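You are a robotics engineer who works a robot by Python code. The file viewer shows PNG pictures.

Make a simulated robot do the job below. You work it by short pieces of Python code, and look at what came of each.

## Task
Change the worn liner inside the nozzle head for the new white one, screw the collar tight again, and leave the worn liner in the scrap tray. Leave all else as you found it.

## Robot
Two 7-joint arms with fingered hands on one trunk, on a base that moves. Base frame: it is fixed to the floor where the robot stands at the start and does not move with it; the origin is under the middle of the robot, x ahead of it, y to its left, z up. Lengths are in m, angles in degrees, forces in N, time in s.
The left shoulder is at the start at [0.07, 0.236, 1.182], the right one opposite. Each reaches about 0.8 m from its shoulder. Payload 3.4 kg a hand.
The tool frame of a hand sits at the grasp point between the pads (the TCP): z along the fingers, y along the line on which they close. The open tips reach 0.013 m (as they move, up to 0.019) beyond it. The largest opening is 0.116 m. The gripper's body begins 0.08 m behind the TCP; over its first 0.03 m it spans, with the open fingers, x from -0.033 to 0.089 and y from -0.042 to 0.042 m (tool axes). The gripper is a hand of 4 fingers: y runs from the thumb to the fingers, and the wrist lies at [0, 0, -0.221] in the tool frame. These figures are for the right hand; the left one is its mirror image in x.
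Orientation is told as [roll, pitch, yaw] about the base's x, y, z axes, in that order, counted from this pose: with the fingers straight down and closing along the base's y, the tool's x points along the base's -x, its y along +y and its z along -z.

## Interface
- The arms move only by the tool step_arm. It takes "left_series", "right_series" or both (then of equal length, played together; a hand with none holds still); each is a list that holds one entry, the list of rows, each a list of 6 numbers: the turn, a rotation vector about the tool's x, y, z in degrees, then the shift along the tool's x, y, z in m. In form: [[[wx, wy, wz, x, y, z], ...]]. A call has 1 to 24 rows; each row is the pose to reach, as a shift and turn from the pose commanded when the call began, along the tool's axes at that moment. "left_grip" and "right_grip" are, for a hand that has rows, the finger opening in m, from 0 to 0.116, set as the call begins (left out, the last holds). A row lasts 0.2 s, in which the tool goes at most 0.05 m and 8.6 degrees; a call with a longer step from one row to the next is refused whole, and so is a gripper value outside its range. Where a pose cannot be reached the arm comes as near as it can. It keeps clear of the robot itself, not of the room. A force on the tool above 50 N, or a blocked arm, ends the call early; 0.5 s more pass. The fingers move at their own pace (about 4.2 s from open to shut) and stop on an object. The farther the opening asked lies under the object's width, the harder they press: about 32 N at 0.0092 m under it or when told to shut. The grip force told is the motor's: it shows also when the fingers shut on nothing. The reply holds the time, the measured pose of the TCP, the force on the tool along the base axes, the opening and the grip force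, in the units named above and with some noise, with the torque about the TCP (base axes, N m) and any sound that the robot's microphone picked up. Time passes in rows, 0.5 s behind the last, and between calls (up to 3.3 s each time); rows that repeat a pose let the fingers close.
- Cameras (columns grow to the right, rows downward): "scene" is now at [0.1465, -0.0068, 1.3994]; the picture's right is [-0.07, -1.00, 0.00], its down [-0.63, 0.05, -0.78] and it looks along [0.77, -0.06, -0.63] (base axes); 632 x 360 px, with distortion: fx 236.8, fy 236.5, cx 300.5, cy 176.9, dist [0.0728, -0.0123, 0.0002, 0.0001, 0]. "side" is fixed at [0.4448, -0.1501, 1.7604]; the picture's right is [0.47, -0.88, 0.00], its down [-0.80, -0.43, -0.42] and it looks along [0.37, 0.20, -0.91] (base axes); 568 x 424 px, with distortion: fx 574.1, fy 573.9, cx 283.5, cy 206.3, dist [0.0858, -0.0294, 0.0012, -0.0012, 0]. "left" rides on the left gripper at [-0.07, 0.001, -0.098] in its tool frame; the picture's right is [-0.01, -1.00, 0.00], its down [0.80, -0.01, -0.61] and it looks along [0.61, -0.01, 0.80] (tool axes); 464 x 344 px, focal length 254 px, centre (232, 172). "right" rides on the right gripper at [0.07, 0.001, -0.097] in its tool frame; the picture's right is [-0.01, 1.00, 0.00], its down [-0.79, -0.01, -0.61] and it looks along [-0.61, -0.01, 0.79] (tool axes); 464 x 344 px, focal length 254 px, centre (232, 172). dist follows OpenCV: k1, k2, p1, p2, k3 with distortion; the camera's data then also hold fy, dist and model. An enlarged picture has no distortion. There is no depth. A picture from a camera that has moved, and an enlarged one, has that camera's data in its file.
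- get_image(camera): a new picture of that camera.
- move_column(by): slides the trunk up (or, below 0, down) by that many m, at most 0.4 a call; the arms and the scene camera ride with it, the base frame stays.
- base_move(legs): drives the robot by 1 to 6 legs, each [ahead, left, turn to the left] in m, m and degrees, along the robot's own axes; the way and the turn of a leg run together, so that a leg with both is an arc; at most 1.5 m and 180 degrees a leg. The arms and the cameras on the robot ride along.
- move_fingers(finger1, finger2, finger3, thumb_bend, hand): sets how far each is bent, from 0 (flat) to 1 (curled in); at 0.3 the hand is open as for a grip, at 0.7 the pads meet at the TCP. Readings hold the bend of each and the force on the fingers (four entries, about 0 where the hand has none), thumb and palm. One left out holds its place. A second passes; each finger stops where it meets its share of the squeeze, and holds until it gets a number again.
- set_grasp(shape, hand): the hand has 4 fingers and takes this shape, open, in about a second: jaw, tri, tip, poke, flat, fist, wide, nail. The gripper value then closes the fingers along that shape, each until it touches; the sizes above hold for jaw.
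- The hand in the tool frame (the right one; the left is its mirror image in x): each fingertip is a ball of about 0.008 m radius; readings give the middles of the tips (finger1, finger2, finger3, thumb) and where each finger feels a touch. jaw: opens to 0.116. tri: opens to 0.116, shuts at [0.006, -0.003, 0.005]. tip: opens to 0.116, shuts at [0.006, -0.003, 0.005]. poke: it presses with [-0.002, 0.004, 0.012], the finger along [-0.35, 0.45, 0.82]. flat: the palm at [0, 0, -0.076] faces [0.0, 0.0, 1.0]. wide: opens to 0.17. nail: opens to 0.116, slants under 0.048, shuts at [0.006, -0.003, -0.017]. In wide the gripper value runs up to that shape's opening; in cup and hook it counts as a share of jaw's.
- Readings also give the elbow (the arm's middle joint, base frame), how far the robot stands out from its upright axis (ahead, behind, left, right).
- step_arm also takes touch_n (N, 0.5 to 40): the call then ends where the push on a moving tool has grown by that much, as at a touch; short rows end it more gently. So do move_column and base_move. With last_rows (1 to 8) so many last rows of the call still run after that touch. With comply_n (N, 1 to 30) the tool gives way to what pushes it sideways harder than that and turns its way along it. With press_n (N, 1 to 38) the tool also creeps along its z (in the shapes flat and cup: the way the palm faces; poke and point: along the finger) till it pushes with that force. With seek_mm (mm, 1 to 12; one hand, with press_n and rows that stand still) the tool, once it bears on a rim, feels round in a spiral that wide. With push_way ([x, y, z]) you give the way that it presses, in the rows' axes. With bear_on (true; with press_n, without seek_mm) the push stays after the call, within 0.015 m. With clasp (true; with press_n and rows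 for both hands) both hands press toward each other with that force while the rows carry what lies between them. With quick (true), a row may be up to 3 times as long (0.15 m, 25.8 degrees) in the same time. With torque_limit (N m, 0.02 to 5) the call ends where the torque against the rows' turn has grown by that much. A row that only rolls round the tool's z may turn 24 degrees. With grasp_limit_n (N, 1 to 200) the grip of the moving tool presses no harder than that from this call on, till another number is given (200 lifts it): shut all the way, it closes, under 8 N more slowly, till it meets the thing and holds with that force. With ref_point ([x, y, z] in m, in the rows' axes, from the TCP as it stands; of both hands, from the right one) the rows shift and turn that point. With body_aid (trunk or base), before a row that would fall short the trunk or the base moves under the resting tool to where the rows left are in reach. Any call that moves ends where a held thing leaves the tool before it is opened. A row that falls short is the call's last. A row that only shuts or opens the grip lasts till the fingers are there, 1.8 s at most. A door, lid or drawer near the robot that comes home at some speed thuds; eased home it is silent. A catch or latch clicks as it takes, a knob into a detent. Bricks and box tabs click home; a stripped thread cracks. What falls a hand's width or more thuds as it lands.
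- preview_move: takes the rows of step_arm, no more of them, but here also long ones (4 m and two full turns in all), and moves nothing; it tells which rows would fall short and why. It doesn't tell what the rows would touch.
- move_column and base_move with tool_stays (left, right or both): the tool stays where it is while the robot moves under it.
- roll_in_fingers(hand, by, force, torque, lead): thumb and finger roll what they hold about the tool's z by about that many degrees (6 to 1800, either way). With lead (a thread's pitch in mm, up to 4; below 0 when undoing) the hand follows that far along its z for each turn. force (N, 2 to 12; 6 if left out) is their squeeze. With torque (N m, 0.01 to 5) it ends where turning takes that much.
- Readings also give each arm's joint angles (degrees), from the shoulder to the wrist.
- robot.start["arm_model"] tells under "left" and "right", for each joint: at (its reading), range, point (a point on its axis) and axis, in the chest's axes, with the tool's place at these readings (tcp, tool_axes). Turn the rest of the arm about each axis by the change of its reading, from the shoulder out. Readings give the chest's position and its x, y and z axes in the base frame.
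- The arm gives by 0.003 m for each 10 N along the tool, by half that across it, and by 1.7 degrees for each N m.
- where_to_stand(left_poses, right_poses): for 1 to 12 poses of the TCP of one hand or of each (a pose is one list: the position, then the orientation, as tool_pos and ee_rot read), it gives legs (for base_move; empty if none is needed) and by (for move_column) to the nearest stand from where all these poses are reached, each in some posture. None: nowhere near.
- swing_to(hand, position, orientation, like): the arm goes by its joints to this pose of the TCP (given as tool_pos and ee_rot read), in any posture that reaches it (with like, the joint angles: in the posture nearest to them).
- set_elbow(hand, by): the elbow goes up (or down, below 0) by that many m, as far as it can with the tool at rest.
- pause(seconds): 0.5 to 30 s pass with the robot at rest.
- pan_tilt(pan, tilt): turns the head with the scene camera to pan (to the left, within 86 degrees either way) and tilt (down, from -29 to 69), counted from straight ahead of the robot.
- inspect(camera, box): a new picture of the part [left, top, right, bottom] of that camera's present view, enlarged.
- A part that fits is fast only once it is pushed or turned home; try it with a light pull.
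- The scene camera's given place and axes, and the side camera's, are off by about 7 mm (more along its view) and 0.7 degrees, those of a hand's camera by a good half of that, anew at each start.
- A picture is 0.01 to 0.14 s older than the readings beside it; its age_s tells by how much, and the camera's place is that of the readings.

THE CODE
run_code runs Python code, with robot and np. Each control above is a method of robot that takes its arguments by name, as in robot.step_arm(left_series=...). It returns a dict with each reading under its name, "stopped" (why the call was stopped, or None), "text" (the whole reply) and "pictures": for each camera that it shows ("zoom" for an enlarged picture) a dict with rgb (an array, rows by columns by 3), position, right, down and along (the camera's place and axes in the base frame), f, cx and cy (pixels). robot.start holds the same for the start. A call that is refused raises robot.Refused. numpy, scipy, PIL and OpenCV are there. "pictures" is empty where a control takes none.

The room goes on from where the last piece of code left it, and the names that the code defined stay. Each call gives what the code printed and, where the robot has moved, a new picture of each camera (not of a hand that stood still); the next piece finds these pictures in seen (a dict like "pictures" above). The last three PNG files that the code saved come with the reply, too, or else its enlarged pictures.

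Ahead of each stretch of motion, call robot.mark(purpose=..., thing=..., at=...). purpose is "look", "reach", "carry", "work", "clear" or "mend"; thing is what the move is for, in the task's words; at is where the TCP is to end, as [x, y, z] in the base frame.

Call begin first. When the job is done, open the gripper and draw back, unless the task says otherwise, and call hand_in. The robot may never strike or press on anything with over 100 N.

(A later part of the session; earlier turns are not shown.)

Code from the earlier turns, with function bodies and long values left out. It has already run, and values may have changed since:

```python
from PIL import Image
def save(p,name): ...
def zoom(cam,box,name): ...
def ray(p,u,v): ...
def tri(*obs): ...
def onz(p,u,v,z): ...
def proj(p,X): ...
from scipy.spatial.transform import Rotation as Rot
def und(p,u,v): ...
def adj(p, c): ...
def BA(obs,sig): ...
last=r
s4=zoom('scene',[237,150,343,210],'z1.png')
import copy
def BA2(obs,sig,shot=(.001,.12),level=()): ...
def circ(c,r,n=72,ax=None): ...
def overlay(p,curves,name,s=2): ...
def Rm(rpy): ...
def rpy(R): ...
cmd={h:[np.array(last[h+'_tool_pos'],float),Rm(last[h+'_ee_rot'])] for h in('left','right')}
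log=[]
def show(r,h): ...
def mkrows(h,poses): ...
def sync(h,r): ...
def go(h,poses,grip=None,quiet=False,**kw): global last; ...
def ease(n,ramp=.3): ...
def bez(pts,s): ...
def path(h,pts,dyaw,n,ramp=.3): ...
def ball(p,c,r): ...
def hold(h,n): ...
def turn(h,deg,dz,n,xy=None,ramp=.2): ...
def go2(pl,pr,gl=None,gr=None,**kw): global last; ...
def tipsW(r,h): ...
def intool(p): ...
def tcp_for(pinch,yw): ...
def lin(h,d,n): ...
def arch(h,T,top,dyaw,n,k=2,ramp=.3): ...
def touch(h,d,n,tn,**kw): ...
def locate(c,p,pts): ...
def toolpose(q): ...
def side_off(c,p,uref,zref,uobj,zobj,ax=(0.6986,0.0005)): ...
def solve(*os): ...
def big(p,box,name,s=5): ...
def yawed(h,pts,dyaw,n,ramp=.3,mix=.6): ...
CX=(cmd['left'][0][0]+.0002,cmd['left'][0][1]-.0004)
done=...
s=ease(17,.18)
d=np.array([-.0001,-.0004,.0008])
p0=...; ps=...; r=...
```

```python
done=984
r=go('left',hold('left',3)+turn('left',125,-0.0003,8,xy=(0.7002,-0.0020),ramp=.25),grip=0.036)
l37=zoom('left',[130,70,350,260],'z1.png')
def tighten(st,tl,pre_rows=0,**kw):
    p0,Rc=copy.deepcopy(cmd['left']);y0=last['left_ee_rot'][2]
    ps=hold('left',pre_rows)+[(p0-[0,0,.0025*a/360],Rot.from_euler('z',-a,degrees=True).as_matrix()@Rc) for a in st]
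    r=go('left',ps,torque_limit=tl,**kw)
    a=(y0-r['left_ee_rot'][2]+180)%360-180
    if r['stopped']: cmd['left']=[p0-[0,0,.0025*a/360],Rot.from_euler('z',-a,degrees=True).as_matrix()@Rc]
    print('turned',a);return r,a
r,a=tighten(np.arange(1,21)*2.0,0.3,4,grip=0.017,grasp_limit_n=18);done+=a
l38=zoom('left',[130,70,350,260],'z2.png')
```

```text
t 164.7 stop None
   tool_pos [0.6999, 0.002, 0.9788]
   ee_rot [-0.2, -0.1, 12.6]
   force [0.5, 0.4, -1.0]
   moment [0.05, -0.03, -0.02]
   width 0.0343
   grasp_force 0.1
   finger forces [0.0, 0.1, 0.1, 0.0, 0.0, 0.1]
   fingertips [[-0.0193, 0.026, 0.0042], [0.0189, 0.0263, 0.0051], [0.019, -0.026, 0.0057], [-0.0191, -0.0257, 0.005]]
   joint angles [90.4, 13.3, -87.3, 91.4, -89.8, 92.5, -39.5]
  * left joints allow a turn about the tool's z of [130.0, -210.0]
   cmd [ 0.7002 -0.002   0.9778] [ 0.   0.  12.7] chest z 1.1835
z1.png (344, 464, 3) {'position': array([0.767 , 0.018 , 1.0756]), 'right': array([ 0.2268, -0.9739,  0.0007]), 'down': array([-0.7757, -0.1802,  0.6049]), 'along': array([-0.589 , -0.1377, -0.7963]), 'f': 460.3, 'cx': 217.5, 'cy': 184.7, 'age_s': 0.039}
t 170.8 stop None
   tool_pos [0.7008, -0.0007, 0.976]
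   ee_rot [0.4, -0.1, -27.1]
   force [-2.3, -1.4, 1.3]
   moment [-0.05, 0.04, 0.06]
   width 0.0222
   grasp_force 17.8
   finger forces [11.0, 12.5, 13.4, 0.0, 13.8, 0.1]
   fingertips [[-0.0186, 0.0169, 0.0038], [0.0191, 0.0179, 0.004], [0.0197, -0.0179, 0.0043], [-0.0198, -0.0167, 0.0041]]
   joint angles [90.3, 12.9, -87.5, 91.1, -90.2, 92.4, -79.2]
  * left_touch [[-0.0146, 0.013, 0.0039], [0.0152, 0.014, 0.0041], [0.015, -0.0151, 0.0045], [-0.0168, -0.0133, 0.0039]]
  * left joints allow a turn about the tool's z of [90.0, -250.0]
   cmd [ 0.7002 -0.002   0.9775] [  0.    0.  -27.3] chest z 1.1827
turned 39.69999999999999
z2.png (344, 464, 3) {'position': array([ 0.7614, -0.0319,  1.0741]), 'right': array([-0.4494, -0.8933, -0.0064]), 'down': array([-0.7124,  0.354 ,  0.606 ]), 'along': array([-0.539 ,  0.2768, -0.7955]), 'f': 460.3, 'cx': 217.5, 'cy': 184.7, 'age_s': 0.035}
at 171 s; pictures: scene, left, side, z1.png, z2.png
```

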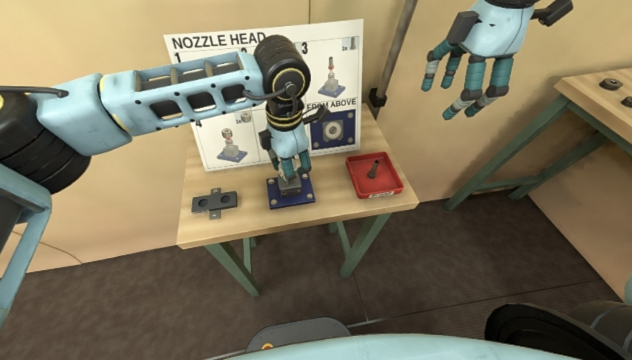

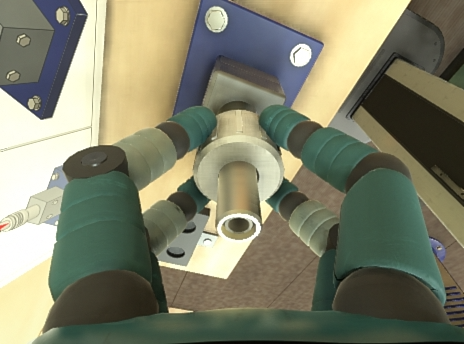

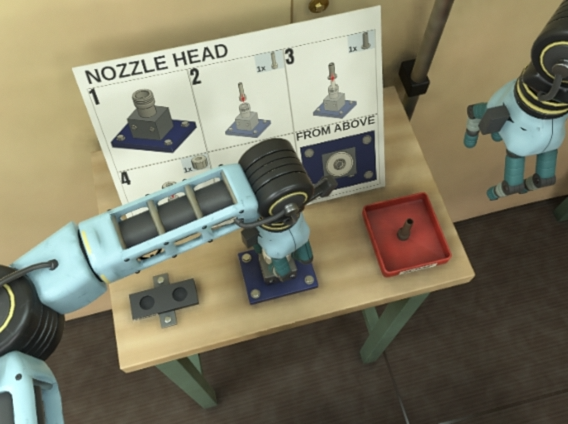

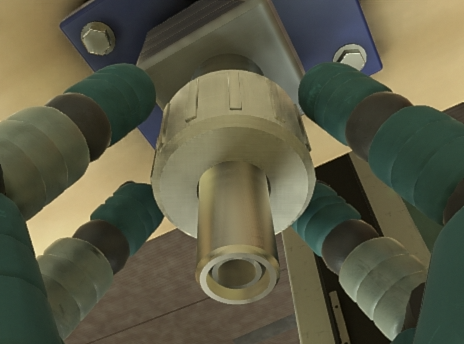

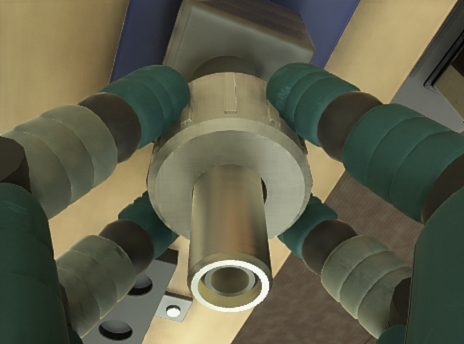

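```python
r,a=tighten(np.arange(1,25)*2.0,0.3);done+=a
l39=zoom('left',[130,70,350,260],'z2.png')
```

```text
t 175.9 stop None
   tool_pos [0.6996, 0.0001, 0.9763]
   ee_rot [0.5, 0.1, -75.2]
   force [1.1, -3.3, 0.2]
   moment [-0.05, -0.02, 0.04]
   width 0.0226
   grasp_force 17.9
   finger forces [18.0, 16.4, 16.0, 0.0, 17.7, 0.1]
   fingertips [[-0.0186, 0.0169, 0.0038], [0.0189, 0.0177, 0.0028], [0.0197, -0.0179, 0.0043], [-0.0198, -0.0167, 0.0041]]
   joint angles [90.2, 13.2, -87.4, 91.6, -90.3, 92.3, -127.0]
  * left_touch [[-0.0154, 0.0133, 0.004], [0.0148, 0.0124, 0.0029], [0.0145, -0.0136, 0.0042], [-0.0167, -0.0138, 0.004]]
  * left joints allow a turn about the tool's z of [40.0, -300.0]
   cmd [ 0.7002 -0.002   0.9772] [  0.    0.  -75.3] chest z 1.1829
turned 48.099999999999994
z2.png (344, 464, 3) {'position': array([ 0.7172, -0.0678,  1.0733]), 'right': array([-0.9643, -0.2648, -0.0085]), 'down': array([-0.2152,  0.7638,  0.6085]), 'along': array([-0.1546,  0.5886, -0.7935]), 'f': 460.3, 'cx': 217.5, 'cy': 184.7, 'age_s': 0.05}
at 176 s; pictures: scene, left, side, z2.png
```

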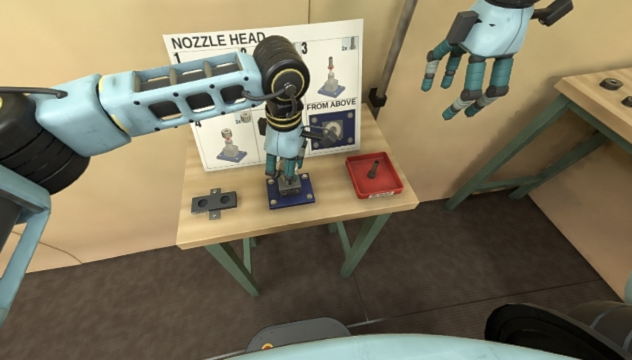

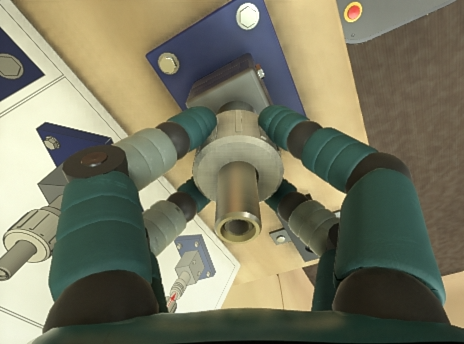

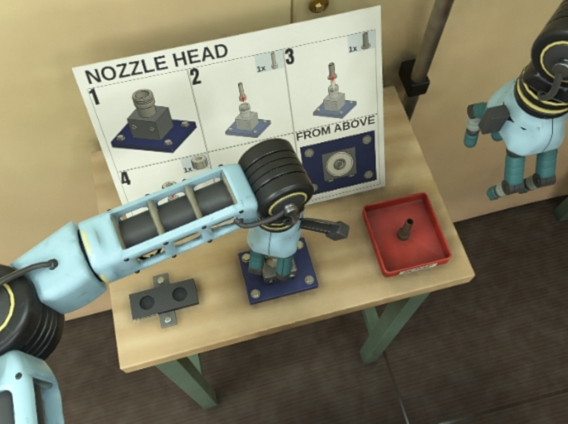

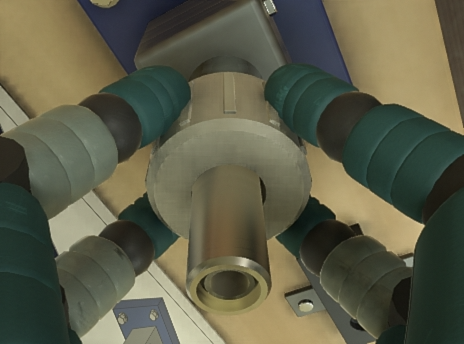

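```python
r,a=tighten(np.arange(1,20)*2.0,0.3);done+=a
l40=zoom('left',[130,70,350,260],'z2.png')
s37=zoom('scene',[237,135,343,195],'z3.png')
r32=zoom('right',[194,235,272,293],'z1.png')
```

```text
t 180.7 stop stopped in row 19 (left hand): the torque grew by the amount asked; the commanded pose is now the measured one
   tool_pos [0.6994, -0.0, 0.976]
   ee_rot [0.0, 0.1, -110.4]
   force [-0.9, -1.6, 0.0]
   moment [-0.03, -0.02, 0.23]
   width 0.0221
   grasp_force 17.5
   finger forces [16.4, 19.8, 15.5, 0.0, 20.9, 0.0]
   fingertips [[-0.0186, 0.0169, 0.0038], [0.0189, 0.0177, 0.0028], [0.0197, -0.0179, 0.0043], [-0.0195, -0.0156, 0.0044]]
   joint angles [90.0, 12.9, -87.4, 91.1, -90.1, 92.6, -162.4]
  * left_touch [[-0.015, 0.0139, 0.0045], [0.0148, 0.0131, 0.0026], [0.0157, -0.0142, 0.0044], [-0.016, -0.0129, 0.0043]]
  * left joints allow a turn about the tool's z of [0.0, -330.0]
  * stopped in row 19 (left hand) the torque grew by the amount asked; the commanded pose is now the measured one
   cmd [ 0.6994 -0.      0.976 ] [   0.     0.1 -110.4] chest z 1.1829
turned 35.19999999999999
z2.png (344, 464, 3) {'position': array([ 0.6759, -0.0663,  1.0734]), 'right': array([-0.9408,  0.3391, -0.0003]), 'down': array([0.2691, 0.7471, 0.6078]), 'along': array([ 0.2063,  0.5717, -0.7941]), 'f': 460.3, 'cx': 217.5, 'cy': 184.7, 'age_s': 0.041}
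z3.png (357, 632, 3) {'position': array([ 0.4591, -0.1901,  1.3768]), 'right': array([ 0.5324, -0.8465, -0.0011]), 'down': array([-0.6951, -0.4365, -0.5712]), 'along': array([ 0.483 ,  0.3048, -0.8208]), 'f': 1411.1, 'cx': 377.7, 'cy': 249.4, 'age_s': 0.033}
z1.png (344, 464, 3) {'position': array([ 0.9293, -0.2663,  1.2213]), 'right': array([-0.75  , -0.6614, -0.0002]), 'down': array([-0.5263,  0.5966,  0.6059]), 'along': array([-0.4006,  0.4545, -0.7956]), 'f': 1507.9, 'cx': 226.1, 'cy': -373.7, 'age_s': 0.039}
at 181 s; pictures: scene, left, side, z2.png, z3.png, z1.png
```

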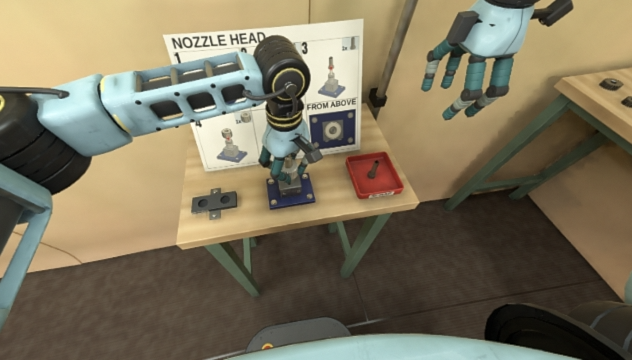

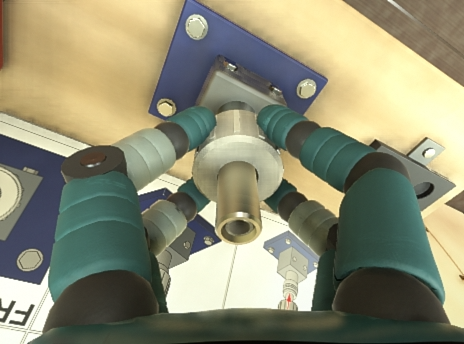

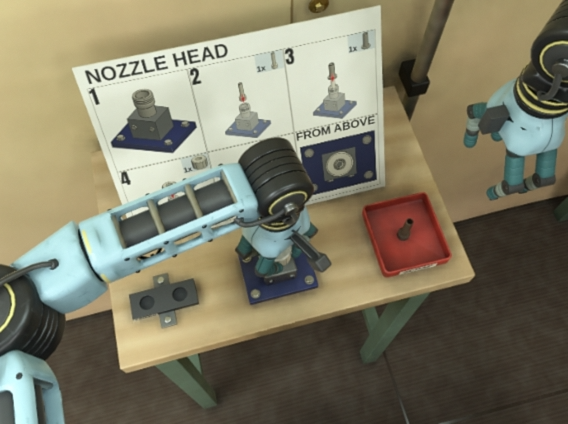

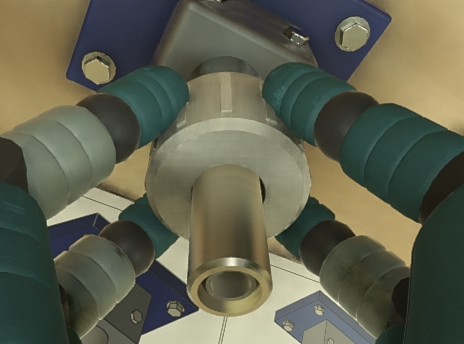

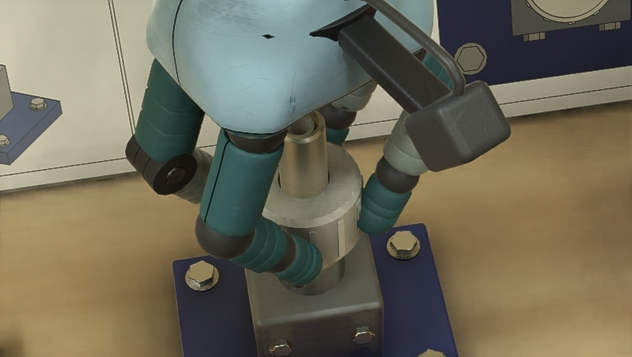

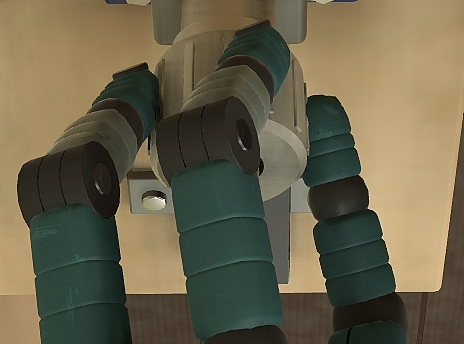

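```python
r,a=tighten(np.arange(1,10)*0.7,0.5);done+=a
l41=zoom('left',[130,70,350,260],'z2.png')
s38=zoom('scene',[237,135,343,195],'z3.png')
r33=zoom('right',[194,235,272,293],'z1.png')
```

```text
t 183.5 stop None
   tool_pos [0.6994, -0.0002, 0.9758]
   ee_rot [0.0, 0.1, -116.2]
   force [1.6, 3.1, 1.5]
   moment [0.03, 0.06, 0.52]
   width 0.0221
   grasp_force 17.8
   finger forces [15.2, 24.5, 16.0, 0.0, 22.4, 0.0]
   fingertips [[-0.019, 0.0166, 0.003], [0.0189, 0.0177, 0.0028], [0.0197, -0.0179, 0.0043], [-0.0195, -0.0156, 0.0044]]
   joint angles [90.1, 12.9, -87.4, 91.3, -90.2, 92.5, -167.9]
  * left_touch [[-0.0147, 0.0138, 0.0024], [0.0148, 0.0137, 0.0029], [0.0155, -0.0139, 0.0038], [-0.0155, -0.0132, 0.0031]]
  * left joints allow a turn about the tool's z of [0.0, -340.0]
   cmd [ 0.7002 -0.002   0.9769] [   0.     0.  -116.8] chest z 1.1823
turned 5.800000000000011
z2.png (344, 464, 3) {'position': array([ 0.6685, -0.0627,  1.0731]), 'right': array([-0.902 ,  0.4317, -0.0002]), 'down': array([0.3424, 0.7158, 0.6086]), 'along': array([ 0.2628,  0.5489, -0.7935]), 'f': 460.3, 'cx': 217.5, 'cy': 184.7, 'age_s': 0.047}
z3.png (357, 632, 3) {'position': array([ 0.4593, -0.189 ,  1.3768]), 'right': array([ 0.5324, -0.8465, -0.0005]), 'down': array([-0.6952, -0.437 , -0.5707]), 'along': array([ 0.4829,  0.3042, -0.8212]), 'f': 1411.1, 'cx': 377.7, 'cy': 249.4, 'age_s': 0.04}
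z1.png (344, 464, 3) {'position': array([ 0.9282, -0.2651,  1.2222]), 'right': array([-0.7507, -0.6606,  0.0002]), 'down': array([-0.5259,  0.5979,  0.6049]), 'along': array([-0.3998,  0.4541, -0.7963]), 'f': 1507.9, 'cx': 226.1, 'cy': -373.7, 'age_s': 0.045}
at 184 s; pictures: scene, left, side, z2.png, z3.png, z1.png
```

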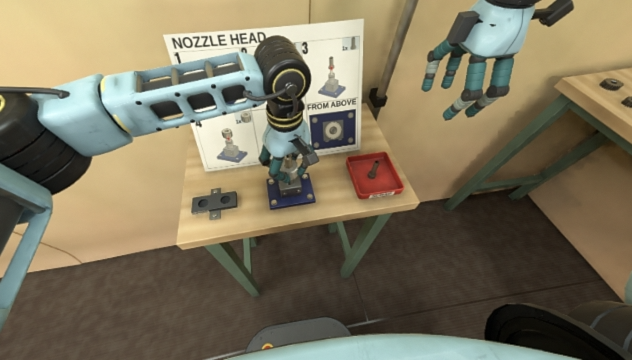

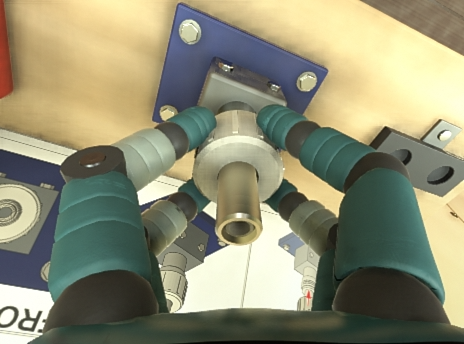

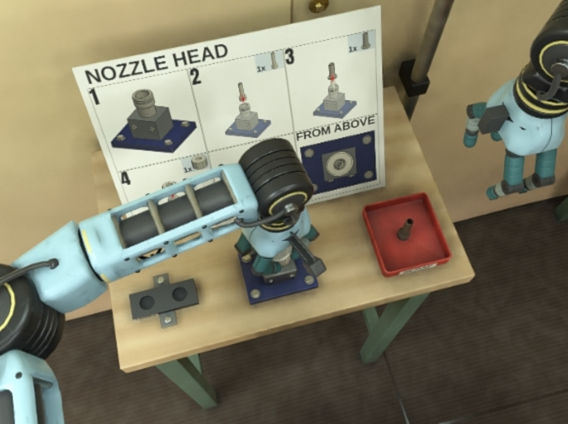

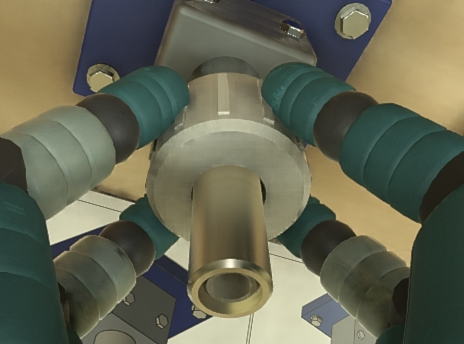

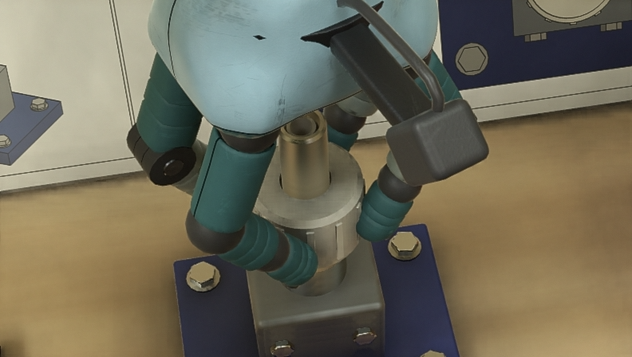

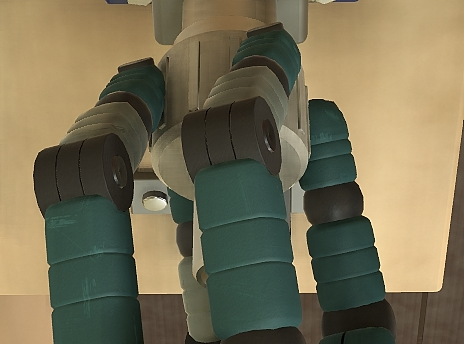

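```python
r=go('left',hold('left',3)+turn('left',61,0.0005,5,xy=(0.7003,-0.0017),ramp=.3),grip=0.035)
l42=zoom('left',[130,70,350,260],'z1.png')
r,a=tighten(np.arange(1,21)*1.0,0.9,4,grip=0.015,grasp_limit_n=26);done+=a
l43=zoom('left',[130,70,350,260],'z2.png')
```

```text
t 186.5 stop None
   tool_pos [0.6996, -0.0003, 0.9764]
   ee_rot [0.1, -0.1, -56.0]
   force [-0.4, -0.2, 0.7]
   moment [-0.03, 0.03, -0.02]
   width 0.0335
   grasp_force 0.1
   finger forces [0.0, 0.1, 0.0, 0.0, 0.0, 0.1]
   fingertips [[-0.0191, 0.0256, 0.0047], [0.0181, 0.0258, 0.0055], [0.0189, -0.0251, 0.005], [-0.0183, -0.0251, 0.005]]
   joint angles [90.0, 12.9, -87.3, 91.2, -90.2, 92.6, -107.9]
  * left joints allow a turn about the tool's z of [60.0, -280.0]
   cmd [ 0.7003 -0.0017  0.9774] [  0.    0.  -55.8] chest z 1.1827
z1.png (344, 464, 3) {'position': array([ 0.7391, -0.0589,  1.0745]), 'right': array([-0.8231, -0.5679, -0.0012]), 'down': array([-0.4521,  0.654 ,  0.6065]), 'along': array([-0.3437,  0.4998, -0.795 ]), 'f': 460.3, 'cx': 217.5, 'cy': 184.7, 'age_s': 0.037}
t 193.4 stop stopped in row 19 (left hand): the torque grew by the amount asked; the commanded pose is now the measured one
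   tool_pos [0.7013, 0.0011, 0.975]
   ee_rot [-0.3, 0.1, -67.6]
   force [-1.2, -2.1, 0.4]
   moment [-0.03, 0.0, 0.61]
   width 0.0215
   grasp_force 23.6
   finger forces [21.0, 30.6, 22.0, 0.0, 31.7, 0.0]
   fingertips [[-0.019, 0.0165, 0.0043], [0.0182, 0.016, 0.0039], [0.0192, -0.0175, 0.0045], [-0.0202, -0.0163, 0.0027]]
   joint angles [89.9, 12.8, -87.3, 90.7, -90.1, 92.7, -119.8]
  * left_touch [[-0.0154, 0.0124, 0.004], [0.0147, 0.0141, 0.0028], [0.0168, -0.0148, 0.0032], [-0.0171, -0.0132, 0.0028]]
  * left joints allow a turn about the tool's z of [50.0, -290.0]
  * stopped in row 19 (left hand) the torque grew by the amount asked; the commanded pose is now the measured one
   cmd [0.7013 0.0011 0.975 ] [ -0.3   0.1 -67.6] chest z 1.1827
turned 11.599999999999994
z2.png (344, 464, 3) {'position': array([ 0.7266, -0.0637,  1.0729]), 'right': array([-0.9209, -0.3898,  0.0026]), 'down': array([-0.308 ,  0.7318,  0.6079]), 'along': array([-0.2388,  0.5591, -0.794 ]), 'f': 460.3, 'cx': 217.5, 'cy': 184.7, 'age_s': 0.033}
at 193 s; pictures: scene, left, side, z1.png, z2.png
```

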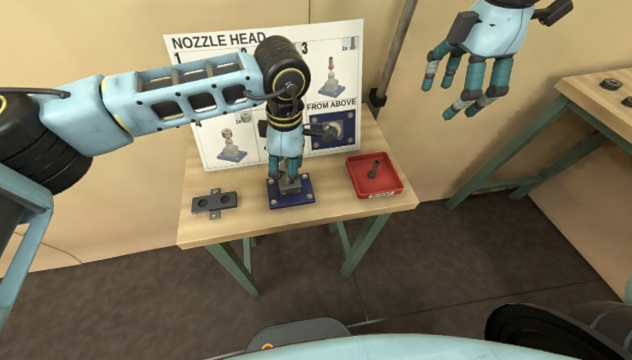

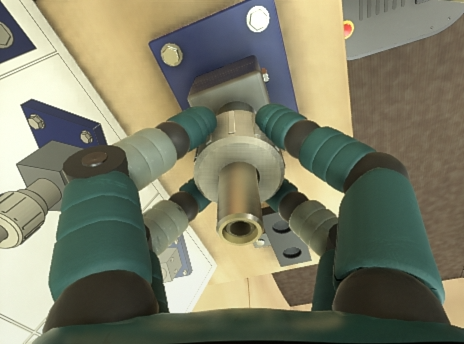

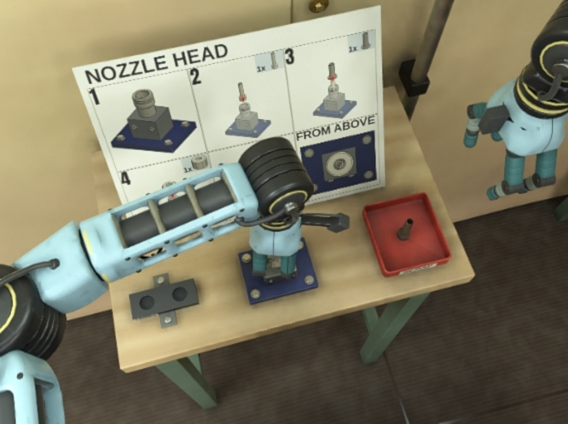

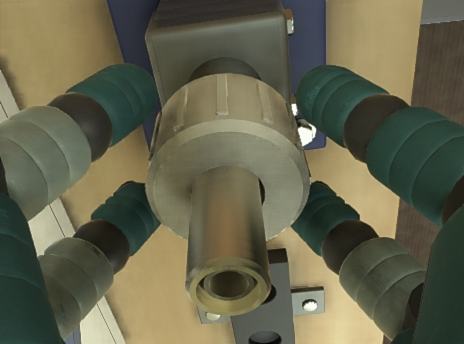

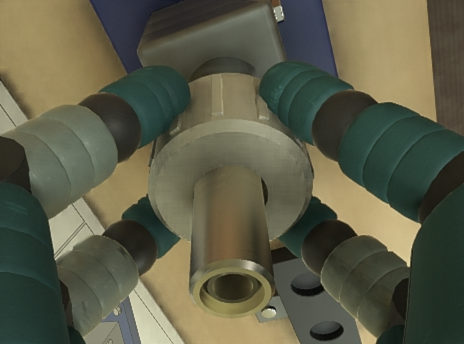

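```python
LP=np.array([0.53,0.17,1.12])
robot.mark(purpose='clear',thing='collar',at=LP.tolist())
S=cmd['left'][0]
pl=hold('left',4)+yawed('left',[[S[0],S[1],1.06],[S[0],S[1],1.09],[S[0],S[1],1.12],LP],50,17,.3)
print(np.array([[*p,rpy(R)[2]] for p,R in pl]))
r=go('left',pl,grip=0.09)
f1=zoom('scene',[237,150,343,210],'z1.png')
f2=zoom('side',[230,222,326,312],'z2.png')
f3=zoom('right',[188,215,280,300],'z3.png')
```

```text
[[  0.7003  -0.0017   0.9773 -67.4   ]
 [  0.7003  -0.0017   0.9773 -67.4   ]
 [  0.7003  -0.0017   0.9773 -67.4   ]
 [  0.7003  -0.0017   0.9773 -67.4   ]
 [  0.7003  -0.0017   0.9801 -67.4   ]
 [  0.7003  -0.0017   0.9886 -67.3999]
 [  0.7003  -0.0017   1.0028 -67.3976]
 [  0.7002  -0.0016   1.0227 -67.3681]
 [  0.6993  -0.0007   1.0481 -67.1165]
 [  0.6942   0.0045   1.0759 -65.5947]
 [  0.6797   0.0191   1.0957 -61.3468]
 [  0.6607   0.0382   1.1059 -55.7706]
 [  0.6407   0.0583   1.1116 -49.9131]
 [  0.6205   0.0787   1.1152 -43.9795]
 [  0.6002   0.0992   1.1174 -38.0186]
 [  0.5799   0.1197   1.1188 -32.0523]
 [  0.5619   0.1378   1.1196 -26.7787]
 [  0.548    0.1519   1.1199 -22.6758]
 [  0.538    0.1619   1.12   -19.7448]
 [  0.532    0.168    1.12   -17.9862]
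 [  0.53     0.17     1.12   -17.4   ]]
t 199.7 stop None
   tool_pos [0.534, 0.1762, 1.1185]
   ee_rot [0.2, 0.1, -18.6]
   force [-0.2, -0.1, 0.2]
   moment [0.01, 0.02, 0.02]
   width 0.0897
   grasp_force 0.0
   finger forces [0.1, 0.0, 0.0, 0.1, 0.0, 0.1]
   fingertips [[-0.0192, 0.0533, 0.0047], [0.0188, 0.0533, 0.0039], [0.0195, -0.0527, 0.0057], [-0.0194, -0.0533, 0.0044]]
   joint angles [110.3, 55.4, -85.1, 108.7, -71.9, 106.4, -92.4]
  * left joints allow a turn about the tool's z of [80.0, -270.0]
   cmd [0.53 0.17 1.12] [  0.    0.  -17.4] chest z 1.1836
z1.png (357, 632, 3) {'position': array([ 0.458 , -0.189 ,  1.3767]), 'right': array([ 0.5324, -0.8465,  0.0001]), 'down': array([-0.6947, -0.4369, -0.5714]), 'along': array([ 0.4838,  0.3041, -0.8207]), 'f': 1411.1, 'cx': 377.7, 'cy': 160.2, 'age_s': 0.037}
z2.png (421, 568, 3) {'position': array([ 0.4448, -0.1501,  1.7604]), 'right': array([ 0.4711, -0.8821,  0.    ]), 'down': array([-0.8007, -0.4276, -0.4196]), 'along': array([ 0.3701,  0.1976, -0.9077]), 'f': 2695.1, 'cx': 309.6, 'cy': -73.5, 'age_s': 0.041}
z3.png (344, 464, 3) {'position': array([ 0.9284, -0.265 ,  1.2215]), 'right': array([-0.7507, -0.6606,  0.0004]), 'down': array([-0.5261,  0.5981,  0.6046]), 'along': array([-0.3996,  0.4536, -0.7966]), 'f': 1028.9, 'cx': 223.9, 'cy': -174.0, 'age_s': 0.043}
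at 200 s; pictures: scene, left, side, z1.png, z2.png, z3.png
```

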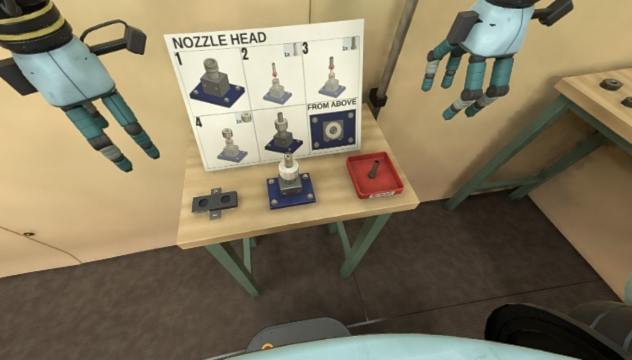

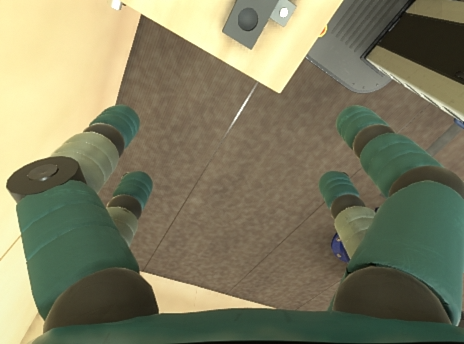

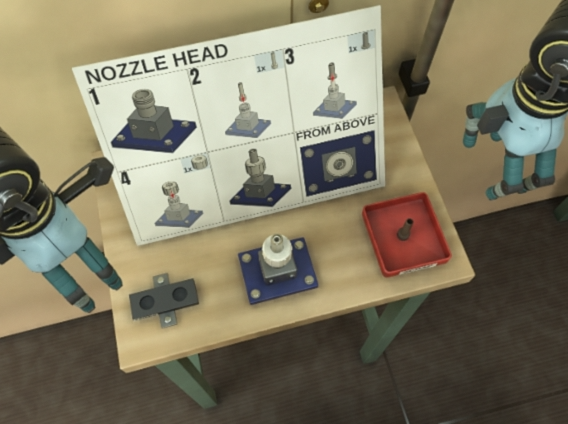

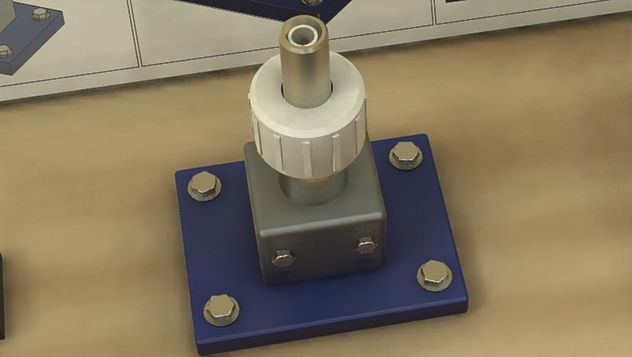

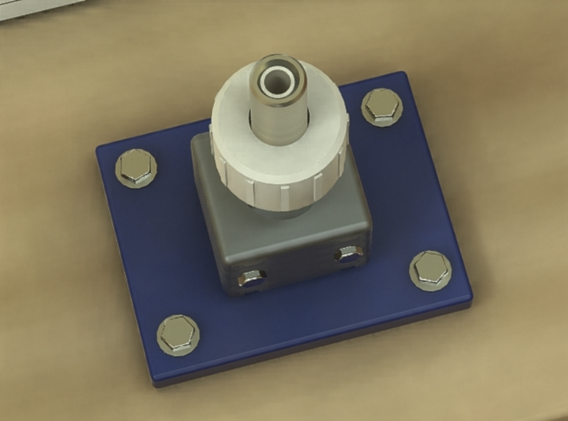

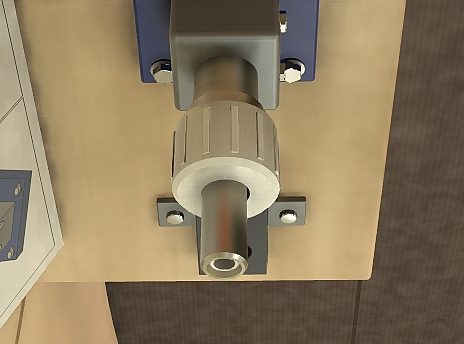

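```python
print([l for x in log for l in x['text'].split('\n') if any(w in l.lower() for w in('sound','crack','thud','click','heard'))])
f4=zoom('side',[350,185,470,285],'z2.png')
Image.fromarray(np.hstack([np.asarray(s4['rgb'])[0:240,230:400],np.asarray(f1['rgb'])[0:240,230:400]]).astype(np.uint8)).resize((1020,720),Image.BICUBIC).save('z1.png')
```

```text
[]
z2.png (421, 568, 3) {'position': array([ 0.4448, -0.1501,  1.7604]), 'right': array([ 0.4711, -0.8821,  0.    ]), 'down': array([-0.8007, -0.4276, -0.4196]), 'along': array([ 0.3701,  0.1976, -0.9077]), 'f': 2423.8, 'cx': -246.9, 'cy': 89.9, 'age_s': 0.041}
at 200 s; pictures: z2.png, z1.png
```

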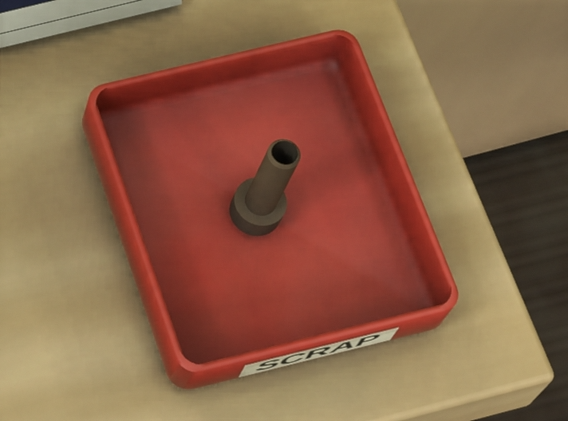

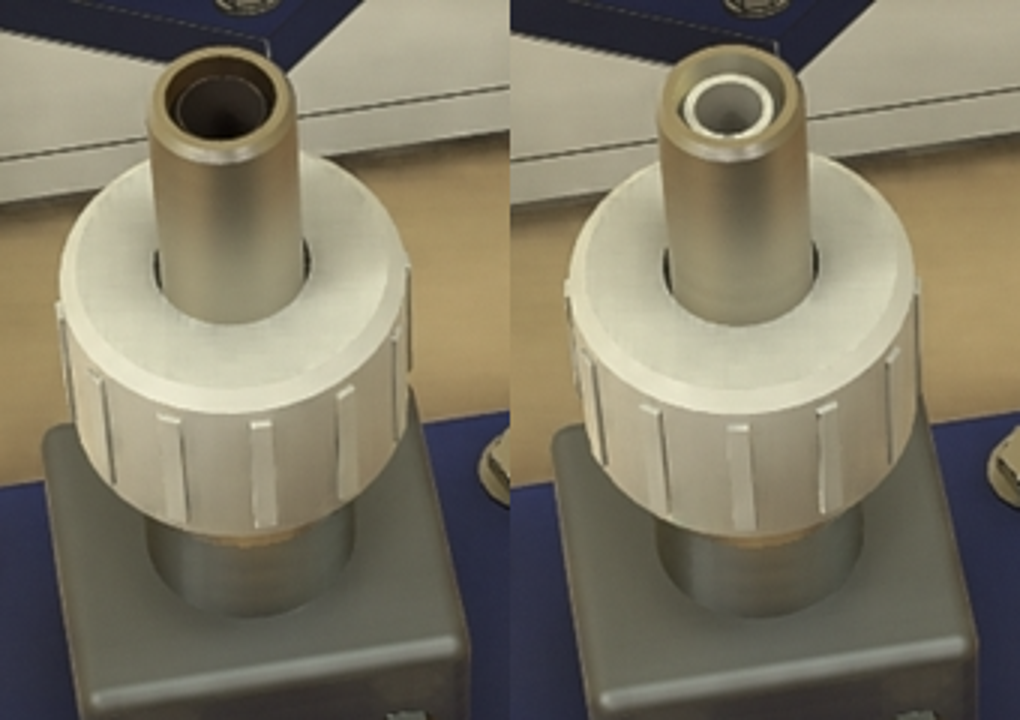

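Request:
hand_in()

```text
Handed in.
```

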